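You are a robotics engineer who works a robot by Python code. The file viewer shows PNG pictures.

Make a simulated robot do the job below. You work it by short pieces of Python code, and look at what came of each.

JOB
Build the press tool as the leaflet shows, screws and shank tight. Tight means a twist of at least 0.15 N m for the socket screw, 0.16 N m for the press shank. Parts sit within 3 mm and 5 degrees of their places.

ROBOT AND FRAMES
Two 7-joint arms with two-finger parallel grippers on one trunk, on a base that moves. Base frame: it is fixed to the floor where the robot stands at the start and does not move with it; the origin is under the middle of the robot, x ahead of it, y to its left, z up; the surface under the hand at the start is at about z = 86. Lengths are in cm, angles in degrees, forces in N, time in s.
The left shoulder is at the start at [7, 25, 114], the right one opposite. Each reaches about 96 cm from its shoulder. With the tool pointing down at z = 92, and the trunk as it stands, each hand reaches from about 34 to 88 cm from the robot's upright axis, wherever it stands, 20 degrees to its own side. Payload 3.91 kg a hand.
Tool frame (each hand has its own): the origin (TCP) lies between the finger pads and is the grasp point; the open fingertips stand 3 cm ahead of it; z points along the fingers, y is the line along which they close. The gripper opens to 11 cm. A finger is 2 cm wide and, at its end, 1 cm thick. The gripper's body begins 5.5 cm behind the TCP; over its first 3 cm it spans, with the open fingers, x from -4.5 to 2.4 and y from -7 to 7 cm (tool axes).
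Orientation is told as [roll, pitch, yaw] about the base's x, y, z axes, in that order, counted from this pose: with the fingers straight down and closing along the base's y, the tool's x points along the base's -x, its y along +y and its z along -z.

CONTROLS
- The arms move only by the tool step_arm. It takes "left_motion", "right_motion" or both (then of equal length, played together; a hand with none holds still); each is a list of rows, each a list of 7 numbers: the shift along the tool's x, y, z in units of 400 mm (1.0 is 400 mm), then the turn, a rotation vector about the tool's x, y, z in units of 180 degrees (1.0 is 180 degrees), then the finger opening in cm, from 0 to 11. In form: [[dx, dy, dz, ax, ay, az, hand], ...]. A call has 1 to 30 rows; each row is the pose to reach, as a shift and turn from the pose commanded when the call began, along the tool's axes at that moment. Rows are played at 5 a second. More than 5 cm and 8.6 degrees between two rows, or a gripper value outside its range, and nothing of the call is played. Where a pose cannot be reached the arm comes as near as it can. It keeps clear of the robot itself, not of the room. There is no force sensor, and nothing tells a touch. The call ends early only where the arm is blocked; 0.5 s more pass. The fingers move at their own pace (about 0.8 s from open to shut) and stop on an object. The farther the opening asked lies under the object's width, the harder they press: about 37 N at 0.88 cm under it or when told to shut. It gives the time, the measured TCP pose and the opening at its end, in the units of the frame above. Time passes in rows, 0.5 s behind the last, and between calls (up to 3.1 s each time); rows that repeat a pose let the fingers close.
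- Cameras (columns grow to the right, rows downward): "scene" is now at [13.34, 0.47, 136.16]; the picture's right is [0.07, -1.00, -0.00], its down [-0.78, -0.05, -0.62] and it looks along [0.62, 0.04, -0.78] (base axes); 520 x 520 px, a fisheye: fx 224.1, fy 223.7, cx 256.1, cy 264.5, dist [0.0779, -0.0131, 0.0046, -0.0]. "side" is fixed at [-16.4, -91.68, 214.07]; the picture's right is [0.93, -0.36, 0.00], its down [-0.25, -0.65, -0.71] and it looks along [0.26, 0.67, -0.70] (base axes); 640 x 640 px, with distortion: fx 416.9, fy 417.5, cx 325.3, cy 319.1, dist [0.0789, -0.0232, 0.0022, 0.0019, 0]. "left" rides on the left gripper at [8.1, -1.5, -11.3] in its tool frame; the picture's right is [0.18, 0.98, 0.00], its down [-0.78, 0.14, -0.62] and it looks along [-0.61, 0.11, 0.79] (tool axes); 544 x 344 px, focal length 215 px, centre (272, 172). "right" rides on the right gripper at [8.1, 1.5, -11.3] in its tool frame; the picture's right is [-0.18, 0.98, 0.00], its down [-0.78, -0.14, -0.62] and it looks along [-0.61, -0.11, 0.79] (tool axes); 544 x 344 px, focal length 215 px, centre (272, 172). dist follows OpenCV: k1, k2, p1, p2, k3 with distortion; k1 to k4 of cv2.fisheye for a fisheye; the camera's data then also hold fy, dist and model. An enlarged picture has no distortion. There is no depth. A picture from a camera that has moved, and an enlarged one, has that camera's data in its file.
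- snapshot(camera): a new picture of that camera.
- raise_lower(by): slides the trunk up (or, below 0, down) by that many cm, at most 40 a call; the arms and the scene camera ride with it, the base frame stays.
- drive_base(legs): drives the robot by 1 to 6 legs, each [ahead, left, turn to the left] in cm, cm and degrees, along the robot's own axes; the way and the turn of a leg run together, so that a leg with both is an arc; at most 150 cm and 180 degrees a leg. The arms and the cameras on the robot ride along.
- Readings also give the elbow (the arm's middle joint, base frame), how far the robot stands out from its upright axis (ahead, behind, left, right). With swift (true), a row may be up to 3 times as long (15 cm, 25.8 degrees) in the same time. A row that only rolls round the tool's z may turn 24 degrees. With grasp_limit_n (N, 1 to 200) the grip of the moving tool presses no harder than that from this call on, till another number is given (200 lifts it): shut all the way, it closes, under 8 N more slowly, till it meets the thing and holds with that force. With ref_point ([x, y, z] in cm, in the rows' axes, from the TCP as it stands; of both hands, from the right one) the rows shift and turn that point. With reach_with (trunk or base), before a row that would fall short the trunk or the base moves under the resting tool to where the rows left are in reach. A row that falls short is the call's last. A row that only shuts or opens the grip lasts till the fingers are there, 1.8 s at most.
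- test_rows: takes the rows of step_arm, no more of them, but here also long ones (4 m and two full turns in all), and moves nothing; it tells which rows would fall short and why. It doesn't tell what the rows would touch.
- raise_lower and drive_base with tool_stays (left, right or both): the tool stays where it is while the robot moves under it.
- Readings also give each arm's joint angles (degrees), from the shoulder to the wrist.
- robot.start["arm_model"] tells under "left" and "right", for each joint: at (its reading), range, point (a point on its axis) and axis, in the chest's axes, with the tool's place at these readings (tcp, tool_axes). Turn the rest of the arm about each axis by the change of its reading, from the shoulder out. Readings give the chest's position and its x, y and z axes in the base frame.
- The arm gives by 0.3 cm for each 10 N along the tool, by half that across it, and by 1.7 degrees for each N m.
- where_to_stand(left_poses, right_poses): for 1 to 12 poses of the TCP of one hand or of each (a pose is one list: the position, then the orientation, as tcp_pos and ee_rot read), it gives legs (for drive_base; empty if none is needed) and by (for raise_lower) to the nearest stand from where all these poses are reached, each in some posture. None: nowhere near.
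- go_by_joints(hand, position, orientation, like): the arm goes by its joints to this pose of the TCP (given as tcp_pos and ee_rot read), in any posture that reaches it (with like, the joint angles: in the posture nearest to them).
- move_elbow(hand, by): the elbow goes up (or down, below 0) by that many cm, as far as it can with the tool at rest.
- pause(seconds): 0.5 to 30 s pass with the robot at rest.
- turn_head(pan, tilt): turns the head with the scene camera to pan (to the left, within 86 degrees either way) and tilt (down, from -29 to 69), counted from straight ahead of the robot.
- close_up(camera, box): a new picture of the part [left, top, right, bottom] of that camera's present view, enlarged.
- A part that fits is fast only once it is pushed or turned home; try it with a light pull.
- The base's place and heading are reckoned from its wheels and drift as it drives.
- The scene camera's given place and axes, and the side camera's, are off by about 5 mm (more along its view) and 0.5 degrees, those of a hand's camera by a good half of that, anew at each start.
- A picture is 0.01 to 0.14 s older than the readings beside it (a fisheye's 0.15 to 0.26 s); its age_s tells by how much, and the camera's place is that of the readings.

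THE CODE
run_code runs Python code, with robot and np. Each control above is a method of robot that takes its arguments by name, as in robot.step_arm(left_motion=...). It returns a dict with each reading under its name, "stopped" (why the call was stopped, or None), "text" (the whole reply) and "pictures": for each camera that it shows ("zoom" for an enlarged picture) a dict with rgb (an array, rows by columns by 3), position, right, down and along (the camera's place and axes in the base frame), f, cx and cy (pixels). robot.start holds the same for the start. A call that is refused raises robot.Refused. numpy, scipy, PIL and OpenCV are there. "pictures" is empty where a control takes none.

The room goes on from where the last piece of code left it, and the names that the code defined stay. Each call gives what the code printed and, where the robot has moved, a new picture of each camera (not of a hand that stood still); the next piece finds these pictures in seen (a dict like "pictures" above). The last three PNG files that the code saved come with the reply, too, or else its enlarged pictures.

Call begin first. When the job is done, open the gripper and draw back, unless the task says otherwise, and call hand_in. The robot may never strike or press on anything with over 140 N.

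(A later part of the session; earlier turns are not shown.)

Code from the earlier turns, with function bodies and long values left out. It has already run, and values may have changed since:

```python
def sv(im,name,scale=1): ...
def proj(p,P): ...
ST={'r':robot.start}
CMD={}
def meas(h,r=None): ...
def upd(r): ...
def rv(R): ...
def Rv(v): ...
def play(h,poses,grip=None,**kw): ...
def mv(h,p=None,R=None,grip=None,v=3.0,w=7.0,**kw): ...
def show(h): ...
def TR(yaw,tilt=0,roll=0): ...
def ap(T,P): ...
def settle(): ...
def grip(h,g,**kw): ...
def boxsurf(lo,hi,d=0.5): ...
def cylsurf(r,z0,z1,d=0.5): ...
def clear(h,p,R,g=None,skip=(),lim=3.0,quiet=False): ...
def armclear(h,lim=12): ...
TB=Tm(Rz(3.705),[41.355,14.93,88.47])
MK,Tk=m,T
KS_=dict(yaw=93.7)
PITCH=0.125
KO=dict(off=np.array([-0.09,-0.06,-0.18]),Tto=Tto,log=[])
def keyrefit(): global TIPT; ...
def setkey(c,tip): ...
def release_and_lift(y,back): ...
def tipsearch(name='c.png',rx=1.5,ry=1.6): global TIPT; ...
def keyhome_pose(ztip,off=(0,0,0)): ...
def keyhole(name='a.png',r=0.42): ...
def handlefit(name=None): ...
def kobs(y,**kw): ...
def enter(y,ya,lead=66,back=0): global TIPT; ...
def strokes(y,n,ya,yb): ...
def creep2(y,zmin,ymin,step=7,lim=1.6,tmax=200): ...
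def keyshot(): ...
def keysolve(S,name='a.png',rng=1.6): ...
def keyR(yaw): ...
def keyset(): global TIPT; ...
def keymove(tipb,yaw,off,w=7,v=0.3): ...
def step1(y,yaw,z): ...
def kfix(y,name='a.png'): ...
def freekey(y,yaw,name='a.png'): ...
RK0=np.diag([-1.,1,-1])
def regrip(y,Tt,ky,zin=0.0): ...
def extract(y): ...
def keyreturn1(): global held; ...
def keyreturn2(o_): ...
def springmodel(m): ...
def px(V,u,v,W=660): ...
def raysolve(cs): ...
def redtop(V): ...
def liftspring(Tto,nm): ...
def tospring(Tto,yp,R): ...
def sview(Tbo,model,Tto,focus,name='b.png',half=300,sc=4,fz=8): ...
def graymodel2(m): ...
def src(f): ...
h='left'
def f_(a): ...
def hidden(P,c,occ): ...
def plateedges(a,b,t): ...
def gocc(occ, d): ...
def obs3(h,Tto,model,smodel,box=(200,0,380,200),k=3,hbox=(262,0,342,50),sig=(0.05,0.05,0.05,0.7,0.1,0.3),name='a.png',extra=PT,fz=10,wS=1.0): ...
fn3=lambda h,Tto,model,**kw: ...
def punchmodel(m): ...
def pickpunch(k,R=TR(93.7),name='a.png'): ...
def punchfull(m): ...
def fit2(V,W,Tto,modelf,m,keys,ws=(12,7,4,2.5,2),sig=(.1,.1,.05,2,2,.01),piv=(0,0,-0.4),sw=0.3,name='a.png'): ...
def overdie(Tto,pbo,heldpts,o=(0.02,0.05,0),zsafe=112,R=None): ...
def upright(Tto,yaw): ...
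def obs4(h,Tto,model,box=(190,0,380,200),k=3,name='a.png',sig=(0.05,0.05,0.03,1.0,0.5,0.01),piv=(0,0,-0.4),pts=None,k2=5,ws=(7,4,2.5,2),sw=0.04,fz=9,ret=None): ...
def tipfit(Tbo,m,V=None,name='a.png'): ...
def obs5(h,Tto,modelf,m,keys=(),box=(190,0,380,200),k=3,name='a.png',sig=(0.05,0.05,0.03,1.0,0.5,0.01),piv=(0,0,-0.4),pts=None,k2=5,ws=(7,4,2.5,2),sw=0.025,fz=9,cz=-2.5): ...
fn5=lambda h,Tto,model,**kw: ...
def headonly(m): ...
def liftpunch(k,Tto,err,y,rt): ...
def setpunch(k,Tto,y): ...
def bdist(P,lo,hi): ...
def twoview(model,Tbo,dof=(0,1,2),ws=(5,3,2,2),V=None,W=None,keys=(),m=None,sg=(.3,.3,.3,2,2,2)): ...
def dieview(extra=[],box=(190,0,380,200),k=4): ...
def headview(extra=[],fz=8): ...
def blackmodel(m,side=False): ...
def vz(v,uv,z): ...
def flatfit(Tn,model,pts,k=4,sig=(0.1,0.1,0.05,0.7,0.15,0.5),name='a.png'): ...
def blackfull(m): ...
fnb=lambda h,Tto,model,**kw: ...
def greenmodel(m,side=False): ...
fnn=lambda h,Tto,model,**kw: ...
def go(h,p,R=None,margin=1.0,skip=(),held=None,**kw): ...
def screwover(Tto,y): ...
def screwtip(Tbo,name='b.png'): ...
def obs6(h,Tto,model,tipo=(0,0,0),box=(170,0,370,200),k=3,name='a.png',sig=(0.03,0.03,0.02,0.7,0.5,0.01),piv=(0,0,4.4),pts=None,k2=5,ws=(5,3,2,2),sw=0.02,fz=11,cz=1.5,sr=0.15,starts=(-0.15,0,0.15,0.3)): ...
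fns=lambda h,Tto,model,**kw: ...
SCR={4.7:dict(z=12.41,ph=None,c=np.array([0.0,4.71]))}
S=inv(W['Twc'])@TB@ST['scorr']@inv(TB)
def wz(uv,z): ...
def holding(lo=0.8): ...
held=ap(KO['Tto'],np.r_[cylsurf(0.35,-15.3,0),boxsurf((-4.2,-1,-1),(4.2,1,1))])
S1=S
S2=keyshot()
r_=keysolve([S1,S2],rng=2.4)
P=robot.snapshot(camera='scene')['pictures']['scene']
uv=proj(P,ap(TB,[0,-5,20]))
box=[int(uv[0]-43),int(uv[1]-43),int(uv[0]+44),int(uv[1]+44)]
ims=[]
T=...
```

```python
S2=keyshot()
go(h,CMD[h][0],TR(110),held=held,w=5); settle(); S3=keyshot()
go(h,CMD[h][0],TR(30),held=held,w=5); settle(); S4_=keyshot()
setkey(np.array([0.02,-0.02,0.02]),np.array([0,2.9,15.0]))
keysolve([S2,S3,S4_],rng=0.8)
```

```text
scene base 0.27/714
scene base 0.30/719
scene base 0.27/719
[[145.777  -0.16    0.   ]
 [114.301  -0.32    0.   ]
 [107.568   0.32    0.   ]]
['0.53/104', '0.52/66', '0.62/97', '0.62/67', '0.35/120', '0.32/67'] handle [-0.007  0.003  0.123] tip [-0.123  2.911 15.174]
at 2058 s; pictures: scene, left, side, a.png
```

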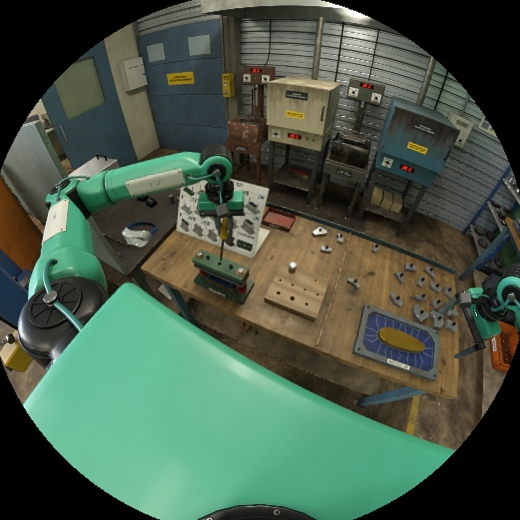

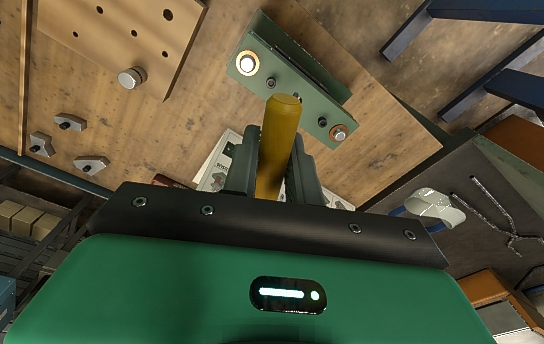

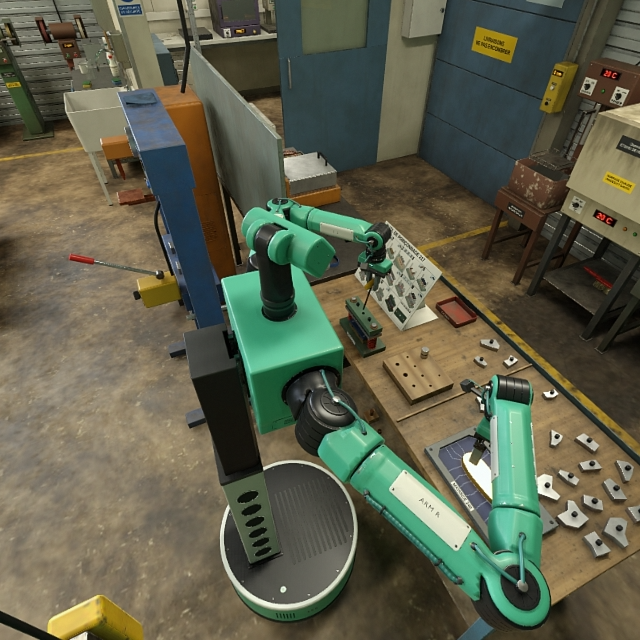

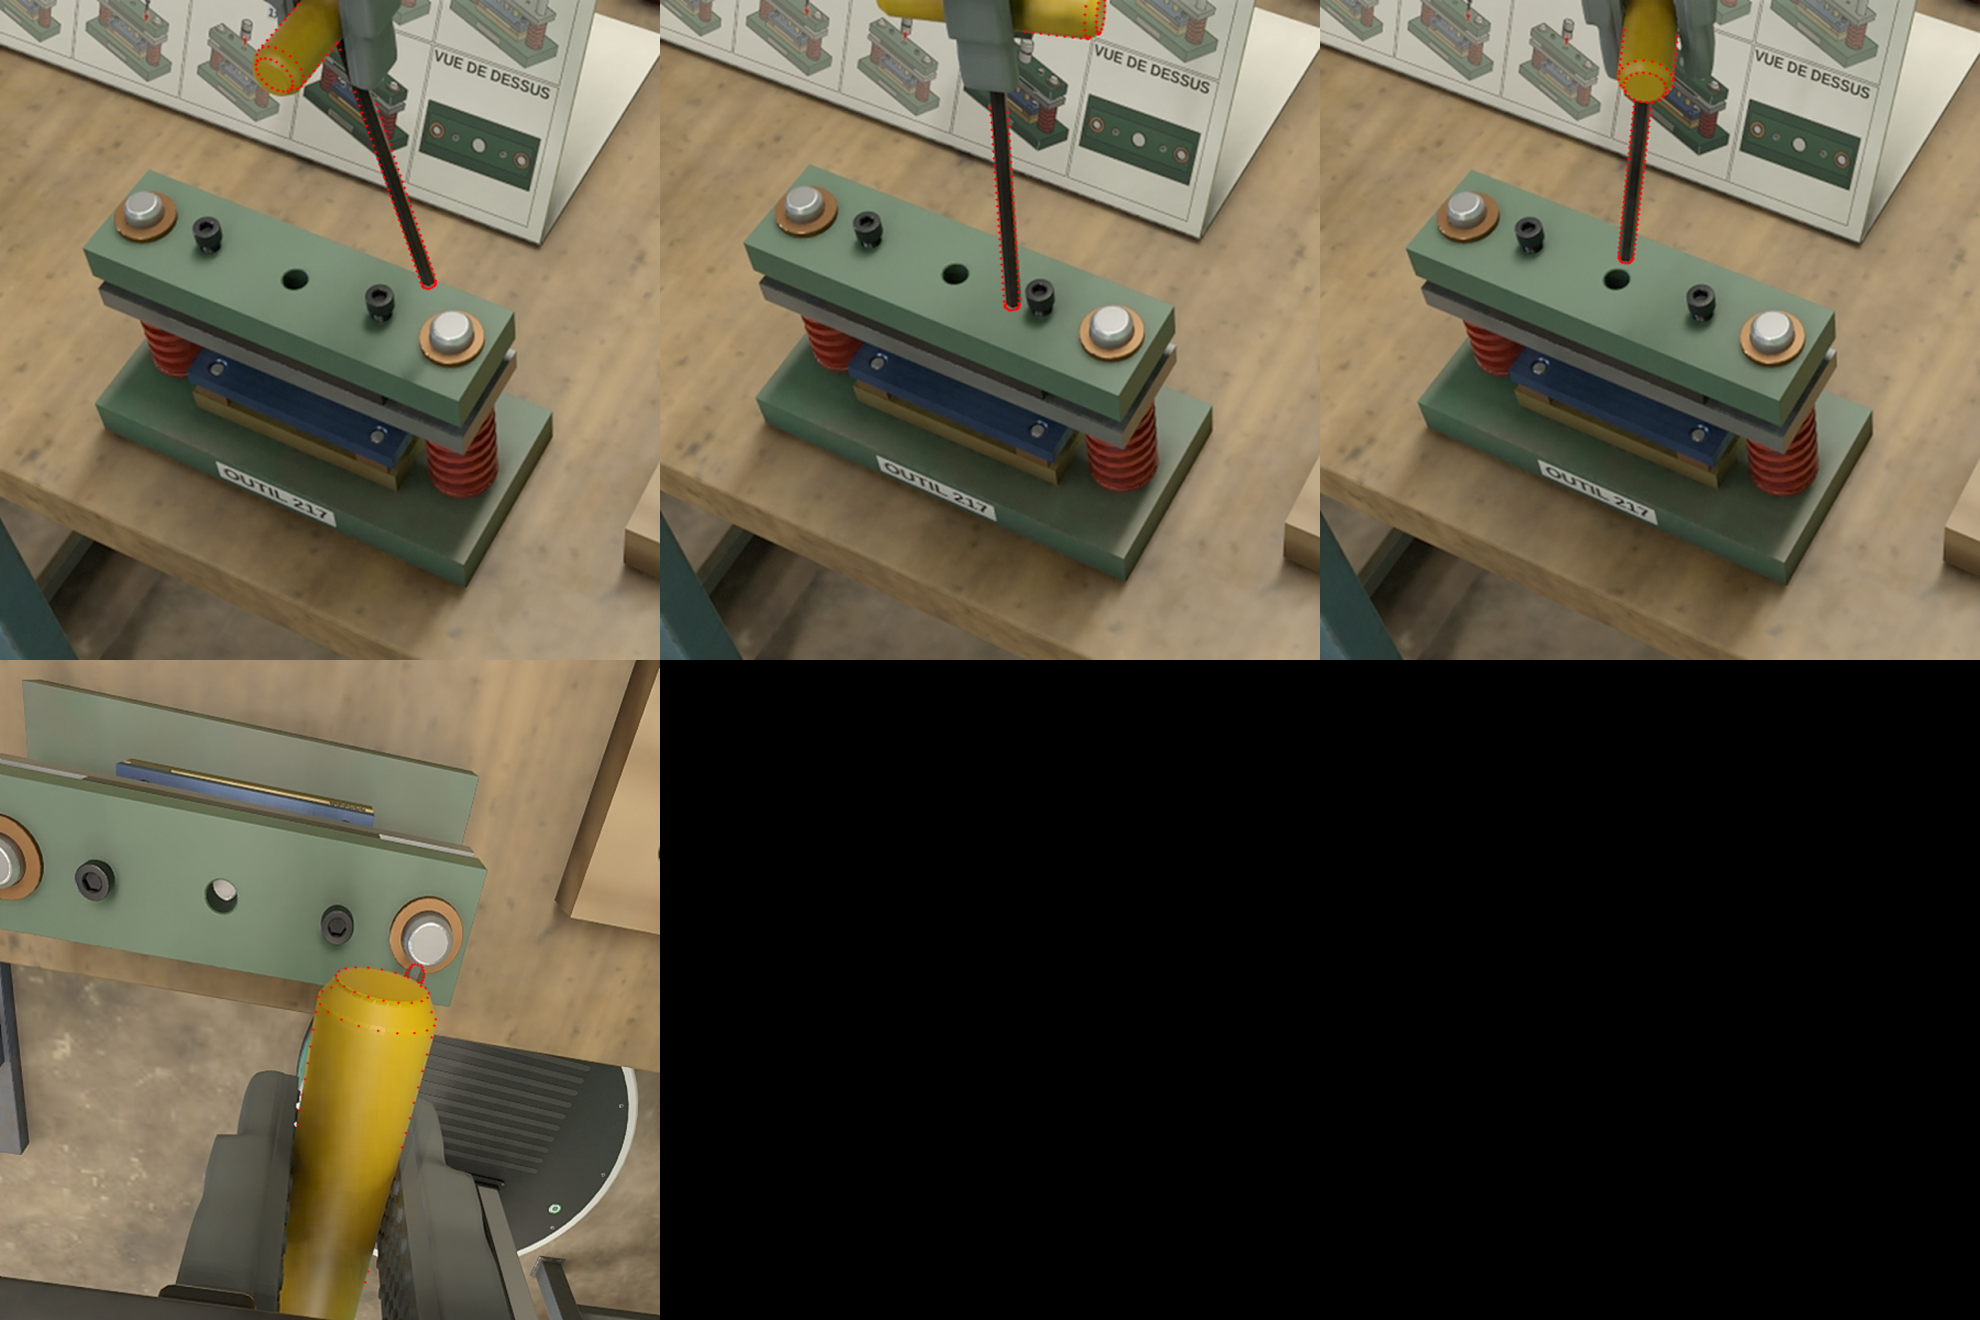

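```python
keyset(); KS_['yaw']=30; KO['off']=np.array([-0.05,0.1,0.0]); y=-4.7
keymove([*SCR[y]['c'],SCR[y]['z']+2.5],130,KO['off'],w=5,v=0.5); show(h); armclear(h)
keymove([*SCR[y]['c'],SCR[y]['z']+0.9],130,KO['off'],v=0.3)
o=kobs(y,name='a.png'); print(o['tip'],o['head'],o['tipt'],o['off'],holding(1.5))
```

```text
left t 2064.1 p [ 41.39  10.31 118.67] rpy [-10.5, 0.3, 129.5] g 1.84 | m-c [-0.073  0.129 -0.171] [-0.18  0.42 -0.23] | q [71.3, 69.4, -72.0, 127.0, -105.6, 95.1, 5.7] el [16.54, 38.2, 134.73] chest [-5.95, -23.51, 139.45]
arm clear [(9.7, 'upper', 'partition'), (11.2, 'fore', 'partition')]
tip [-0.096 -4.72  13.137] head [-0.002 -4.69  12.434] keyhex 36.0  | tip in tool [-0.051  2.914 15.105] twist 0.2 g 1.84 | off [-0.177  0.128 -0.25 ] lean [0.36 0.31] 
[-0.096 -4.72  13.137] [-0.002 -4.69  12.434] [-0.051  2.914 15.105] [-0.177  0.128 -0.25 ] 1.84
at 2066 s; pictures: scene, left, side, a.png
```

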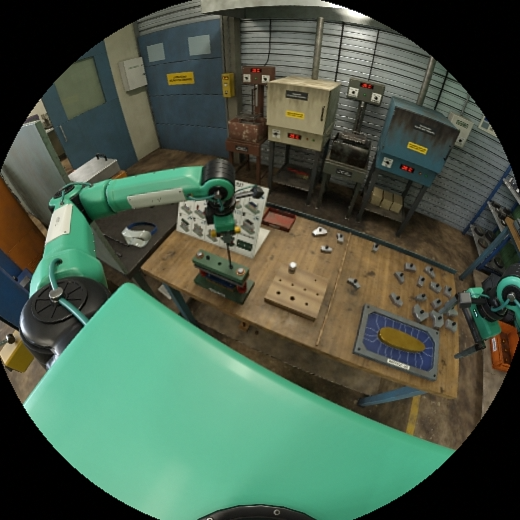

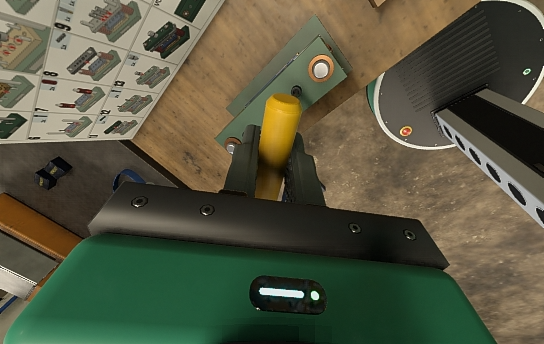

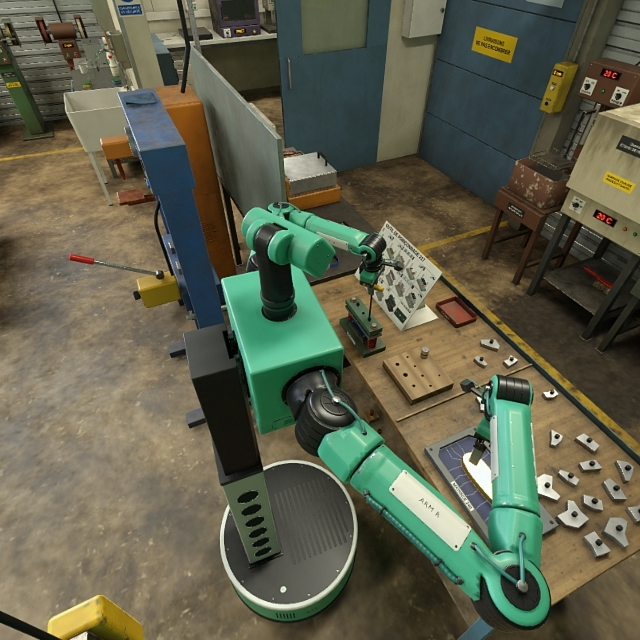

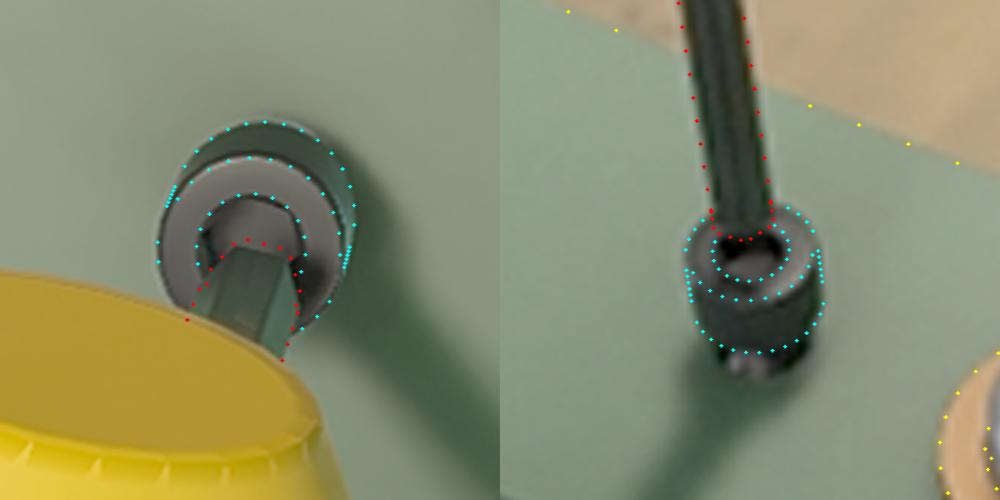

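```python
TIPT=o['tipt'].copy(); KO['off']=np.array([-0.14,0.12,-0.2])
enter(y,130); o=KO['o']; print(o['head']-o['tip'],KS_)
```

```text
tip [-0.019 -4.714 12.74 ] head [-0.003 -4.697 12.445] keyhex 36.0  | tip in tool [-0.098  2.908 15.106] twist 0.1 g 1.84 | off [-0.13   0.056 -0.193] lean [0.43 0.13] 
tip [ 0.016 -4.659 12.2  ] head [ 0.006 -4.689 12.426] keyhex 30.3  | tip in tool [-0.199  2.917 15.07 ] twist -0.0 g 1.84 | off [-0.149  0.016 -0.114] lean [0.   0.23] 
[-0.01  -0.03   0.226] {'yaw': 64.0}
at 2076 s; pictures: scene, left, side, c.png
```

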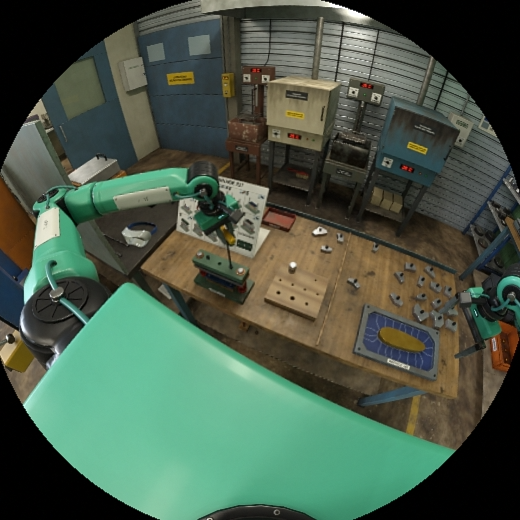

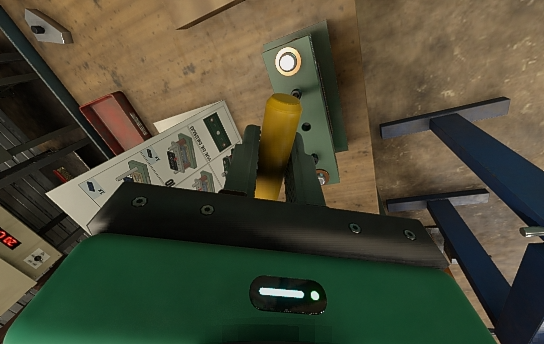

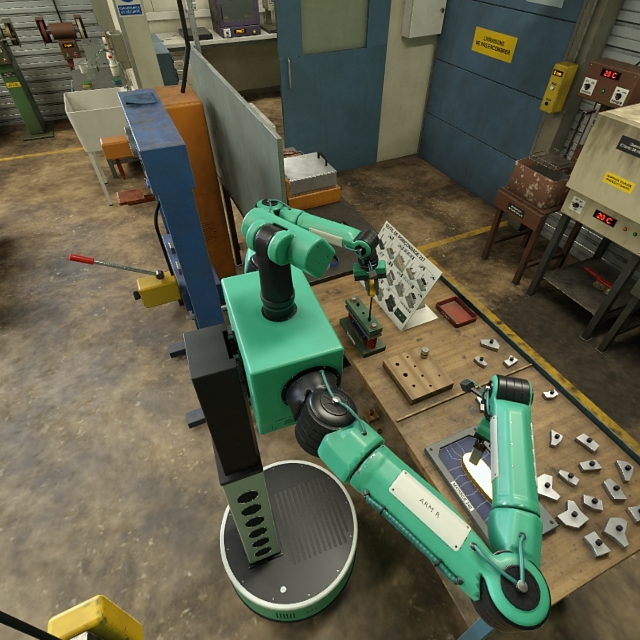

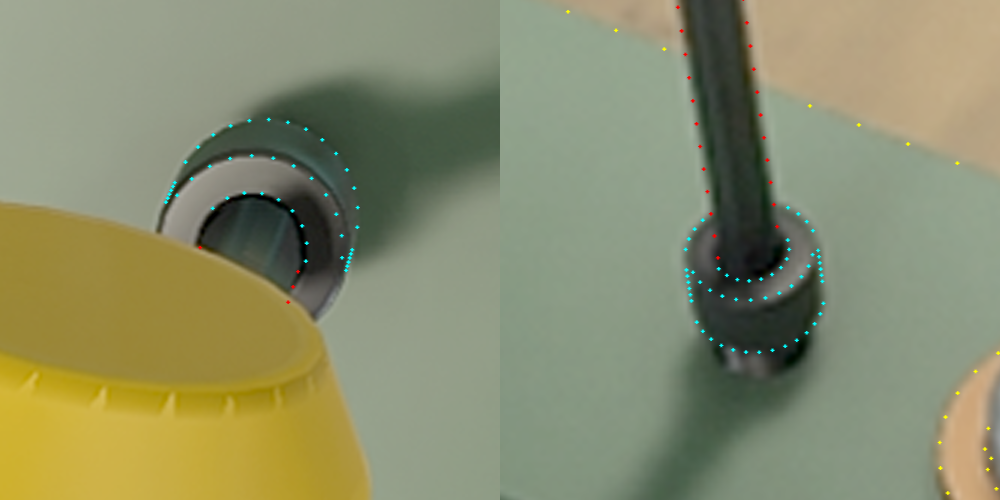

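```python
c=SCR[y]['c']; z=SCR[y]['z']
keymove([*c,z-0.6],40,KO['off'],w=3,v=0.08); o=kobs(y,name='a.png'); print(o['head']-o['tip'],meas(h)[0]-CMD[h][0])
keymove([*c,z-0.7],10,KO['off'],w=3,v=0.08); o=kobs(y,name='b.png'); print(o['head']-o['tip'],meas(h)[0]-CMD[h][0]); armclear(h)
```

```text
tip [ 0.078 -4.627 12.013] head [ 0.008 -4.685 12.421] keyhex 6.0  | tip in tool [-0.177  2.842 15.029] twist -0.0 g 1.84 | off [-0.16   0.135 -0.096] lean [-0.21 -0.21] 
[-0.07  -0.059  0.407] [-0.072  0.051 -0.136]
tip [ 0.064 -4.661 11.886] head [ 0.01  -4.694 12.412] keyhex 35.8  | tip in tool [-0.131  2.9   15.033] twist -0.2 g 1.84 | off [-0.111  0.101 -0.11 ] lean [0.26 0.03] 
[-0.054 -0.033  0.526] [-0.051  0.087 -0.046]
arm clear [(9.8, 'upper', 'partition'), (11.3, 'fore', 'partition')]
at 2081 s; pictures: scene, left, side, a.png, b.png
```

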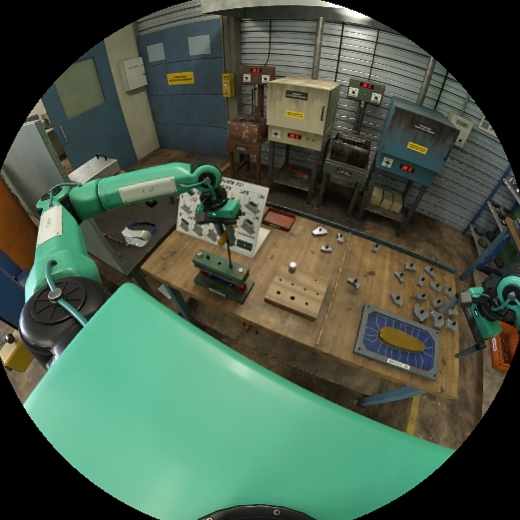

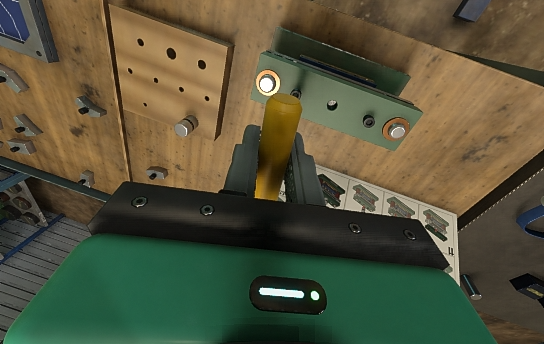

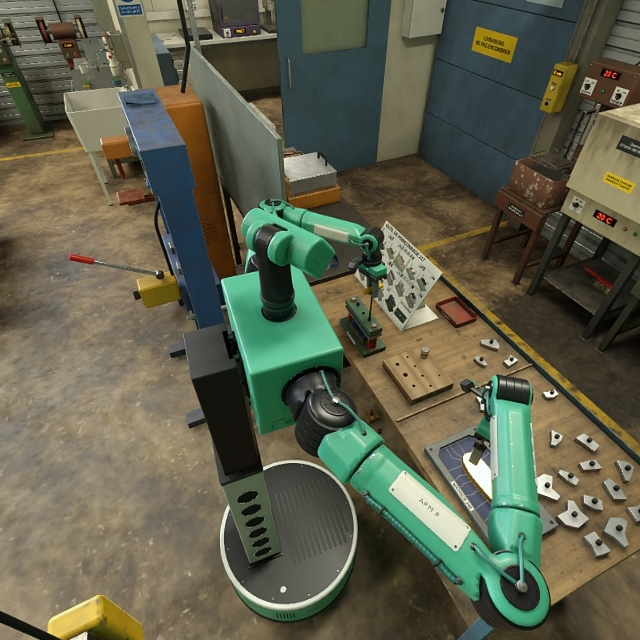

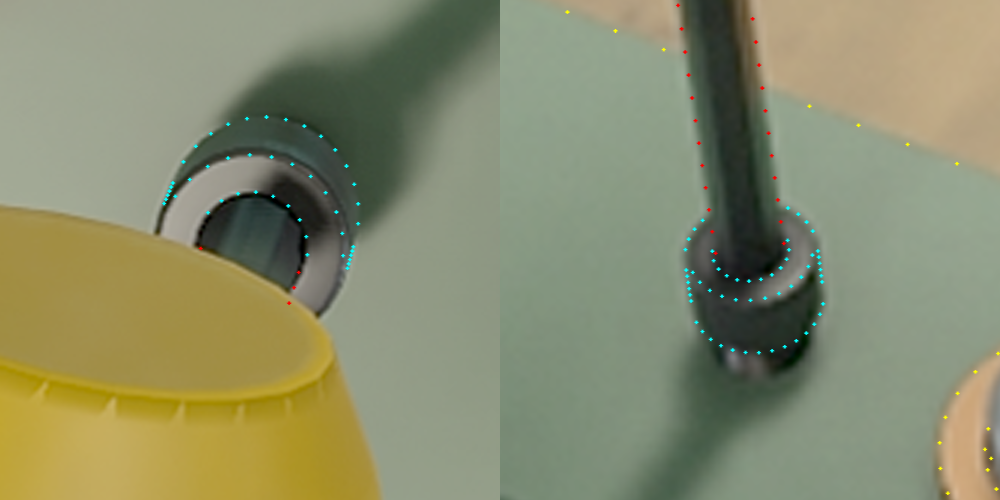

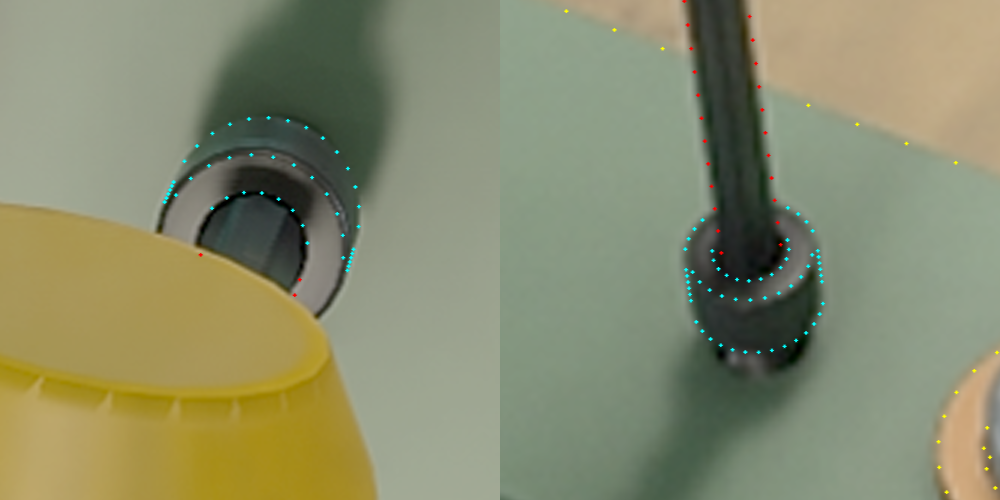

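```python
import inspect, time
print(y, SCR, KS_, KO['off'], TIPT, MK, PITCH)
print(RK0)
show(h)
o=kobs(y,name='a.png')
print({k:(np.round(v,2) if not isinstance(v,dict) else '') for k,v in o.items() if k in('head','tip','tipt','off','twist','yaw')})
```

```text
-4.7 {4.7: {'z': 12.41, 'ph': None, 'c': array([0.  , 4.71])}, -4.7: {'z': np.float64(12.411700407719989), 'ph': None, 'c': array([ 0.01 , -4.694])}} {'yaw': 10.0} [-0.134  0.082 -0.196] [-0.098  2.908 15.106] {'a': np.float64(4.125941945861414), 'r': np.float64(0.9744206398744474), 'c': np.float64(0.39345366686944844), 're': np.float64(0.7562546676126727), 'rh': 0.335, 'ph': 30, 'L': 15.33, 'tip': 0.001, 'n': 40} 0.125
[[-1.  0.  0.]
 [ 0.  1.  0.]
 [ 0.  0. -1.]]
left t 2081.0 p [ 41.53  10.32 115.73] rpy [-11.1, 0.9, 9.7] g 1.84 | m-c [-0.051  0.087 -0.046] [-0.24  0.43 -0.03] | q [70.6, 73.8, -75.5, 119.6, -89.7, 80.4, -125.0] el [13.8, 39.11, 135.41] chest [-5.98, -23.61, 139.29]
tip [ 0.058 -4.663 11.874] head [ 0.009 -4.694 12.412] keyhex 35.9  | tip in tool [-0.125  2.902 15.04 ] twist -0.2 g 1.84 | off [-0.11   0.1   -0.114] lean [0.29 0.03] 
{'tip': array([ 0.06, -4.66, 11.87]), 'tipt': array([-0.13,  2.9 , 15.04]), 'off': array([-0.11,  0.1 , -0.11]), 'head': array([ 0.01, -4.69, 12.41]), 'twist': np.float64(-0.18)}
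at 2081 s; pictures: a.png
```

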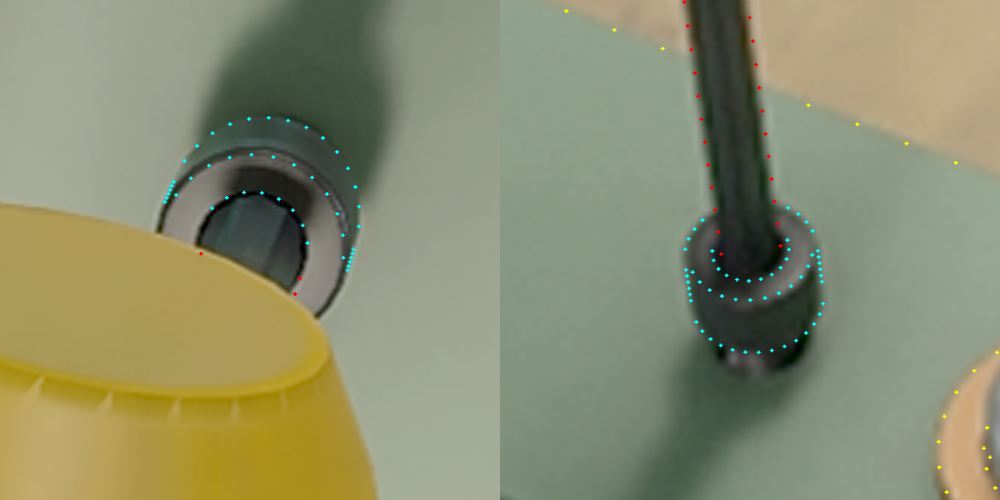

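```python
KO['off']=np.array([-0.11,0.10,-0.11]); TIPT=o['tipt'].copy()
keymove([*SCR[y]['c'],SCR[y]['z']-0.47],10,KO['off'],v=0.1); show(h)
o=kobs(y,name='a.png')
r=robot.snapshot(camera='left'); sv(r['pictures']['left']['rgb'],'b.png')
r=robot.snapshot(camera='scene'); sv(r['pictures']['scene']['rgb'],'c.png')
print(KO['Tto'])
```

```text
left t 2081.9 p [ 41.58  10.35 115.66] rpy [-11.1, 0.6, 9.9] g 1.84 | m-c [ 0.046  0.153 -0.179] [-0.19  0.14  0.17] | q [70.6, 74.1, -75.5, 120.0, -89.9, 80.0, -124.9] el [13.45, 39.25, 135.57] chest [-5.95, -23.62, 139.29]
tip [ 0.054 -4.665 11.847] head [ 0.007 -4.698 12.409] keyhex 35.9  | tip in tool [-0.118  2.902 15.034] twist -0.2 g 1.84 | off [-0.06   0.133 -0.211] lean [0.01 0.04] 
[[-1.    -0.001  0.01   0.039]
 [-0.003  0.982 -0.191 -0.032]
 [-0.01  -0.191 -0.981 -0.012]
 [ 0.     0.     0.     1.   ]]
at 2082 s; pictures: scene, side, a.png, b.png, c.png
```

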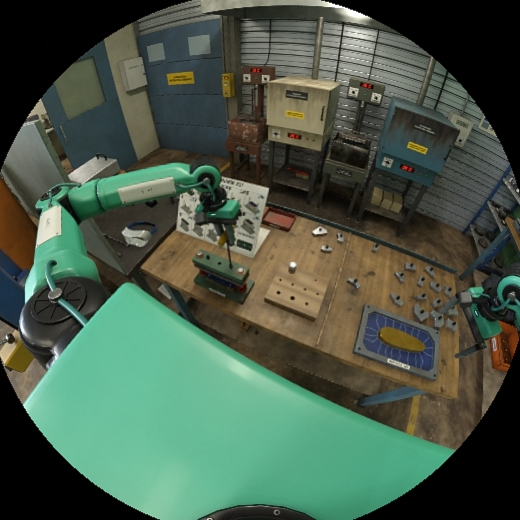

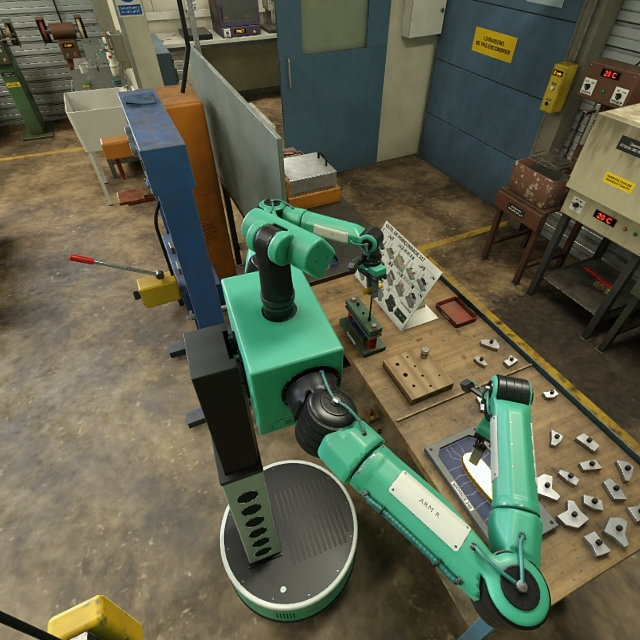

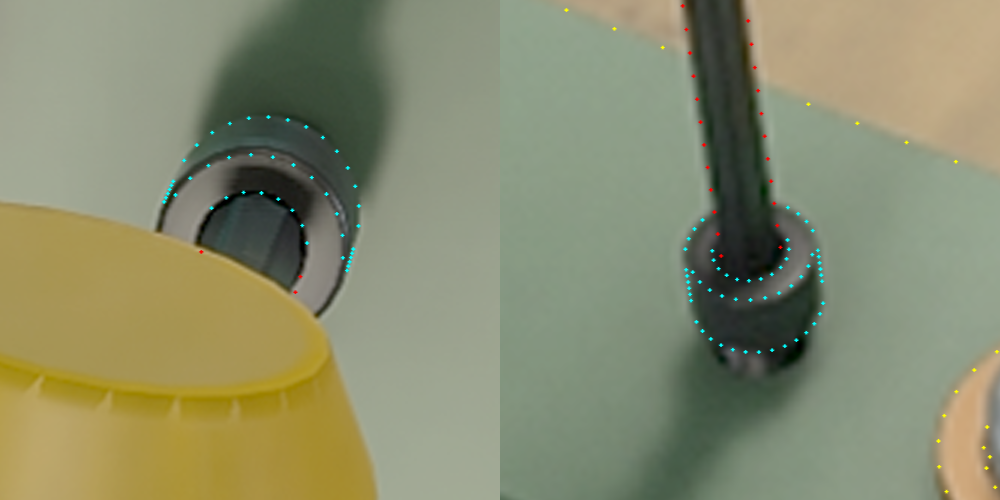

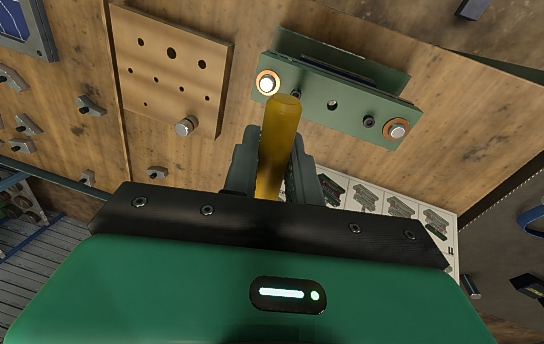

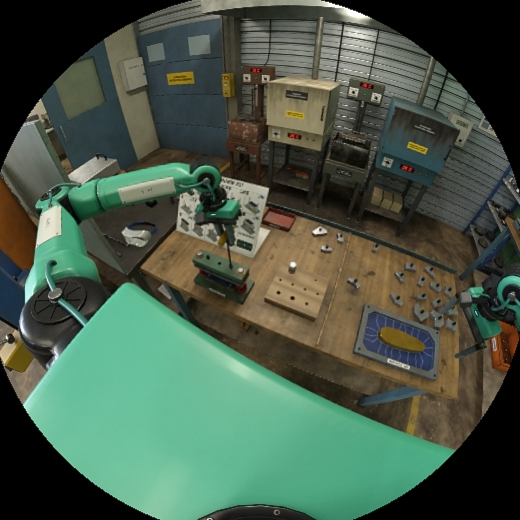

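```python
g=grip(h,2.9); show(h)
Tbk,Tt,ky=freekey(y,10)
```

```text
left t 2083.0 p [ 41.65  10.35 115.63] rpy [-11.1, 0.7, 9.9] g 2.86 | m-c [ 0.116  0.153 -0.209] [-0.21  0.24  0.17] | q [70.5, 74.0, -75.5, 119.9, -90.0, 80.0, -124.9] el [13.66, 39.2, 135.45] chest [-5.94, -23.6, 139.29]
score 38 handle in base [-0.005 -4.65  27.213] yaw 10.3 lean [-0.06  0.18] in tool [ 0.144 -0.037 -0.211] tip in tool [-0.044  2.871 14.839]
at 2083 s; pictures: scene, left, side, a.png
```

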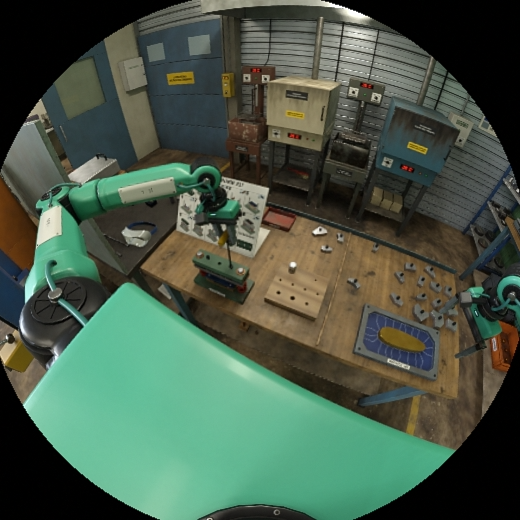

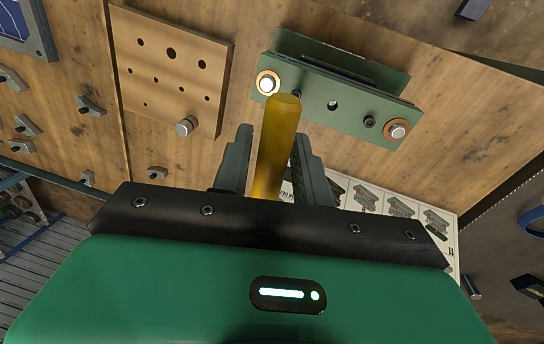

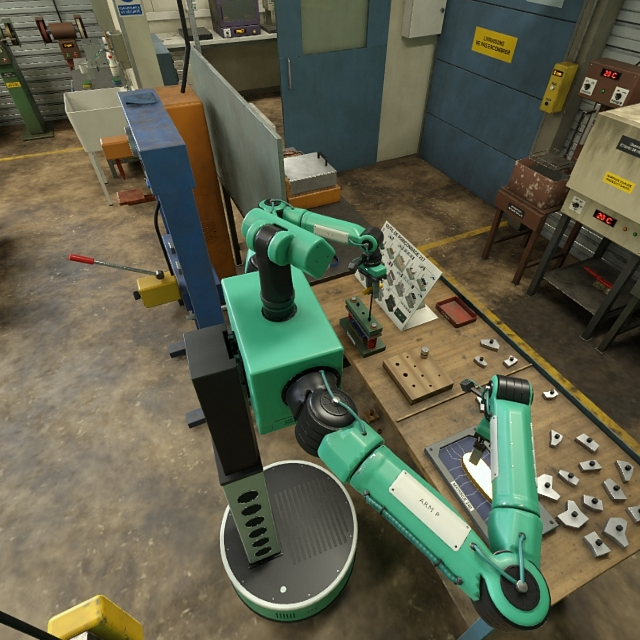

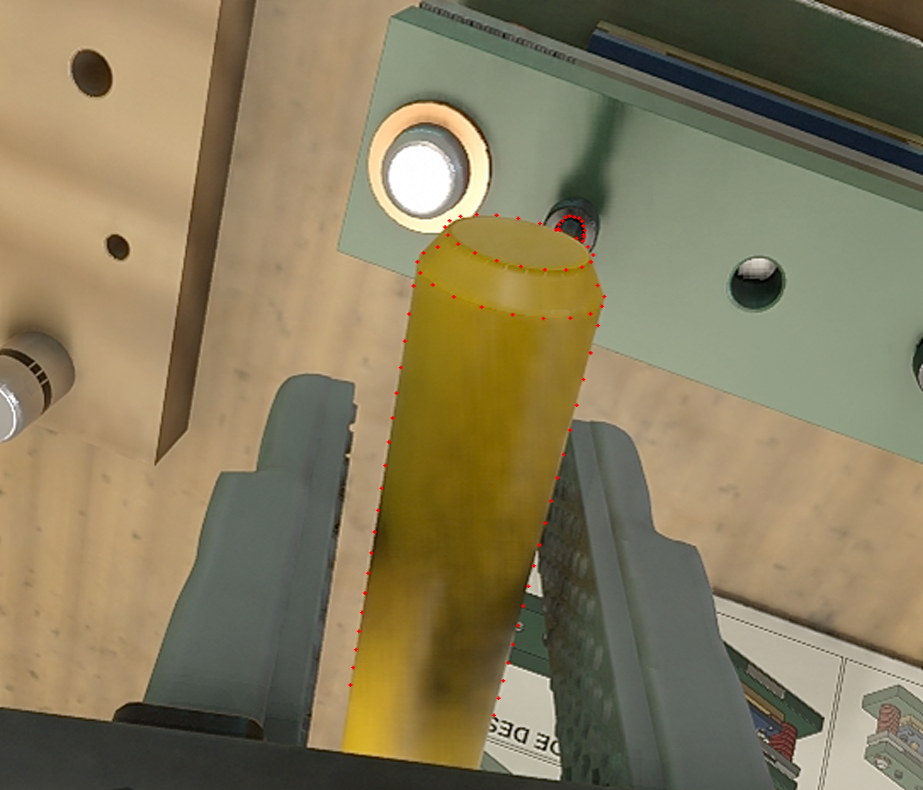

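```python
def keytop(y): return ap(TB,[*SCR[y]['c'],SCR[y]['z']-0.52+15.33])
print(keytop(y), CMD[h][0])
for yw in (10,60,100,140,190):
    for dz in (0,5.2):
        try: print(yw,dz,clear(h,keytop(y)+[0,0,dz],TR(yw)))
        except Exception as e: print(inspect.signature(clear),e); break
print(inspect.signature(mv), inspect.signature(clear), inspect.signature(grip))
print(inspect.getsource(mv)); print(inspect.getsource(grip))
```

```text
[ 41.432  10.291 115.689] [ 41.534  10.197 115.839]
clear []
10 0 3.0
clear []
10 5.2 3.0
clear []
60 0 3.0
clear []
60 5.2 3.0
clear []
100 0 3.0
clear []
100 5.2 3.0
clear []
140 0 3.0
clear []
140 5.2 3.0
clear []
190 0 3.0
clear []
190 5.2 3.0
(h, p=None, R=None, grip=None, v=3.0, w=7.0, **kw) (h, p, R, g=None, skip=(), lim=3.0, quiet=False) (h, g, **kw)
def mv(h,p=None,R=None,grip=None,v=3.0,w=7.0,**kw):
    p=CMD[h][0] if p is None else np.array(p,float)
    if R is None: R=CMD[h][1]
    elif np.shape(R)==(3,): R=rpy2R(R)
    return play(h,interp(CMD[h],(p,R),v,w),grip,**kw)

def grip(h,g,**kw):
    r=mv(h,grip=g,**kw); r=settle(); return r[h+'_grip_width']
at 2083 s; pictures: none, as the robot has not moved
```

```python
def liftback(y,ky,dy=180,g=6.5):
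    grip(h,g); p=keytop(y)-np.array([0,0,0.0])
    mv(h,CMD[h][0]+[0,0,5.4],None,v=2.0)
    P=[]; R0=CMD[h][1]; p0=CMD[h][0]; y0=KS_['yaw']; d0=rv(R0@TR(y0).T); y1=ky+dy; n=max(2,int(np.ceil((abs(y1-y0)+np.linalg.norm(d0))/7.5)))
    for s in np.arange(1,n+1)/n: P.append((p0+(p+[0,0,5.4]-p0)*s,Rv(d0*(1-s))@TR(y0+(y1-y0)*s)))
    k=(n+1)//2
    play(h,P[:k]); play(h,P[k:]); KS_['yaw']=y1; settle(); return y1
ya=liftback(y,ky); show(h)
```

```text
left t 2092.2 p [ 41.52  10.43 121.09] rpy [0.2, -0.3, -169.6] g 6.44 | m-c [0.088 0.139 0.001] [-0.25  0.26  0.05] | q [80.1, 70.0, -76.3, 121.4, -90.4, 95.3, 62.0] el [16.64, 38.27, 136.79] chest [-5.93, -23.66, 138.99]
at 2092 s; pictures: scene, left, side
```

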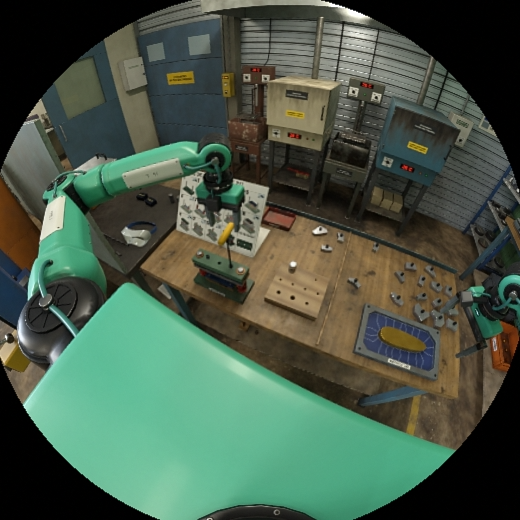

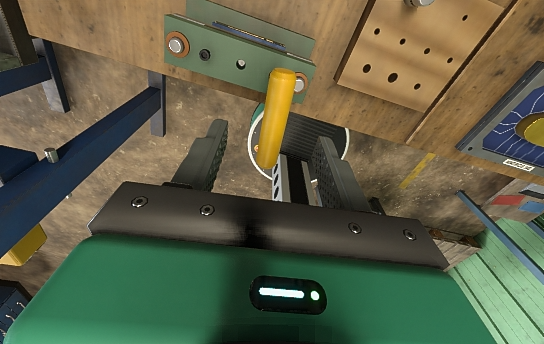

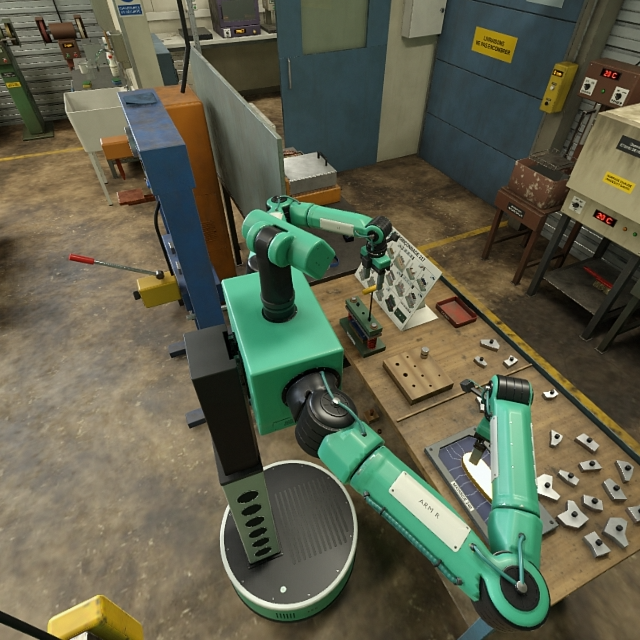

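```python
mv(h,keytop(y),TR(ya),v=1.5); settle(); show(h)
t0=time.time(); Tbk,Tt,ky=freekey(y,ya); print(time.time()-t0)
```

```text
left t 2093.8 p [ 41.66  10.47 115.73] rpy [0.2, -0.3, -169.6] g 6.44 | m-c [0.228 0.179 0.041] [-0.25  0.26  0.05] | q [74.6, 69.7, -78.9, 120.8, -96.1, 89.7, 61.6] el [16.58, 38.0, 135.36] chest [-5.93, -23.66, 138.99]
score 39 handle in base [ 0.235 -4.632 27.257] yaw 190.2 lean [0.86 0.25] in tool [ 0.067  0.009 -0.179] tip in tool [-0.08  -0.007 15.15 ]
10.270430088043213
at 2094 s; pictures: scene, left, side, a.png
```

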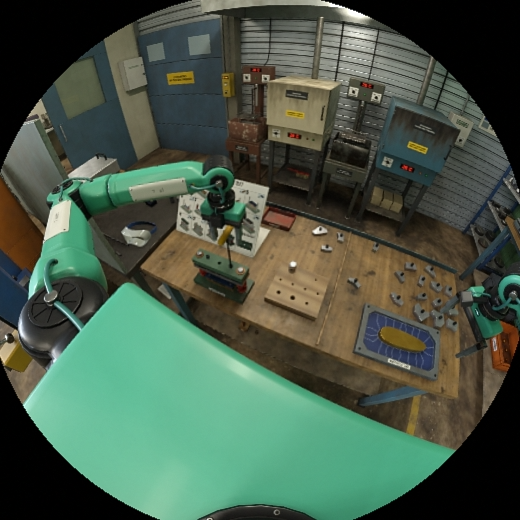

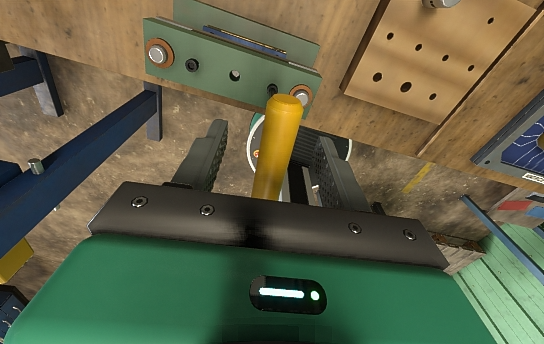

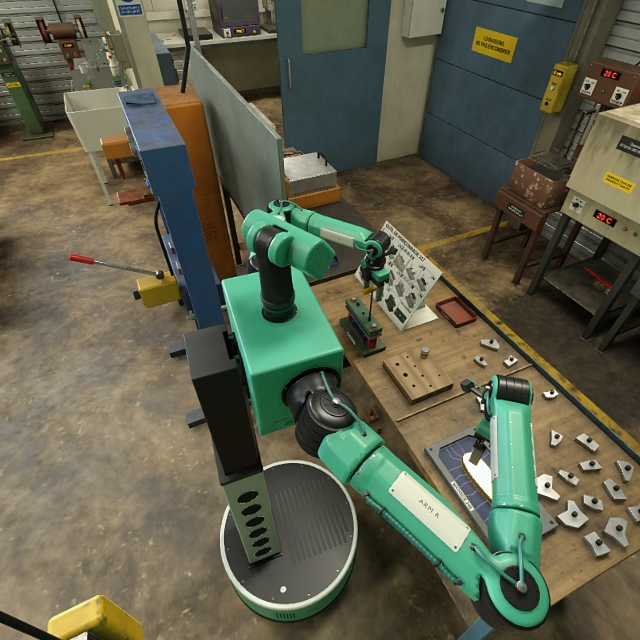

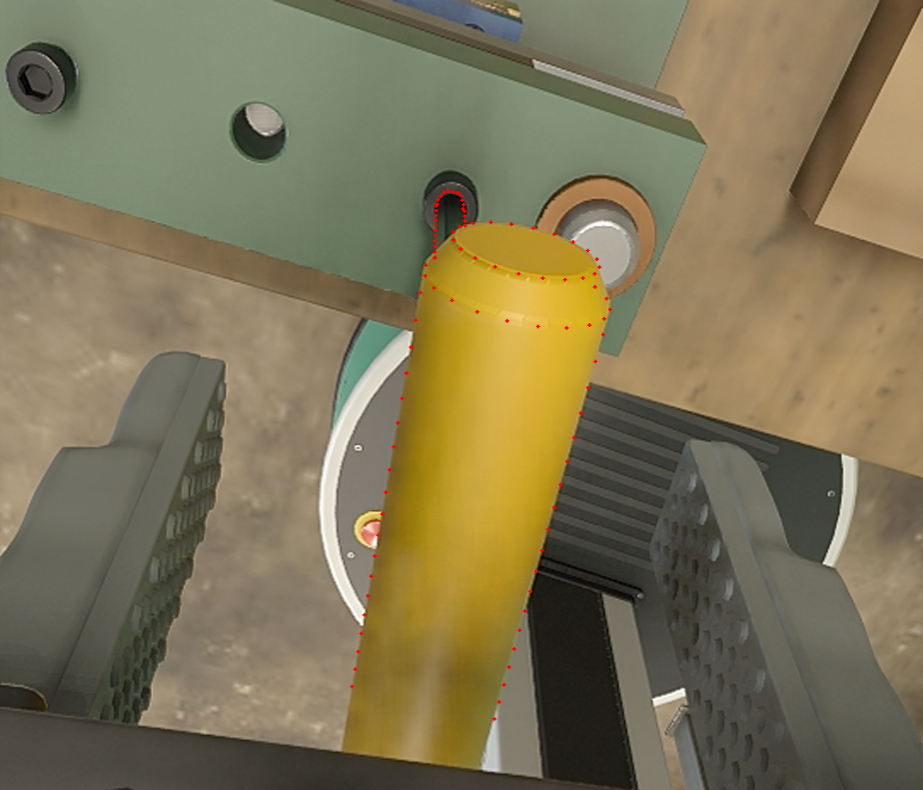

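```python
regrip(y,Tt,ky); show(h)
o=kobs(y,name='a.png'); TIPT=o['tipt'].copy()
print(KO['off'])
```

```text
score 38 handle in base [ 0.211 -4.641 27.234] yaw 190.2 lean [0.78 0.21] in tool [ 0.05   0.052 -0.008] tip in tool [ 0.046 -0.006 15.322]
g 1.89 off [ 0.035 -0.007 -0.108]
left t 2097.4 p [ 41.29  10.24 115.92] rpy [0.3, 0.0, -169.6] g 1.89 | m-c [-0.061 -0.03   0.052] [-0.35 -0.05  0.23] | q [74.6, 69.9, -78.7, 121.4, -96.1, 89.7, 62.0] el [16.3, 37.76, 135.21] chest [-5.92, -23.66, 138.99]
tip [-0.023 -4.695 12.029] head [ 0.    -4.688 12.382] keyhex 36.2  | tip in tool [ 0.015 -0.05  15.315] twist -0.3 g 1.89 | off [ 0.043 -0.043 -0.054] lean [-0.02  0.34] 
[ 0.035 -0.007 -0.108]
at 2097 s; pictures: scene, left, side, a.png
```

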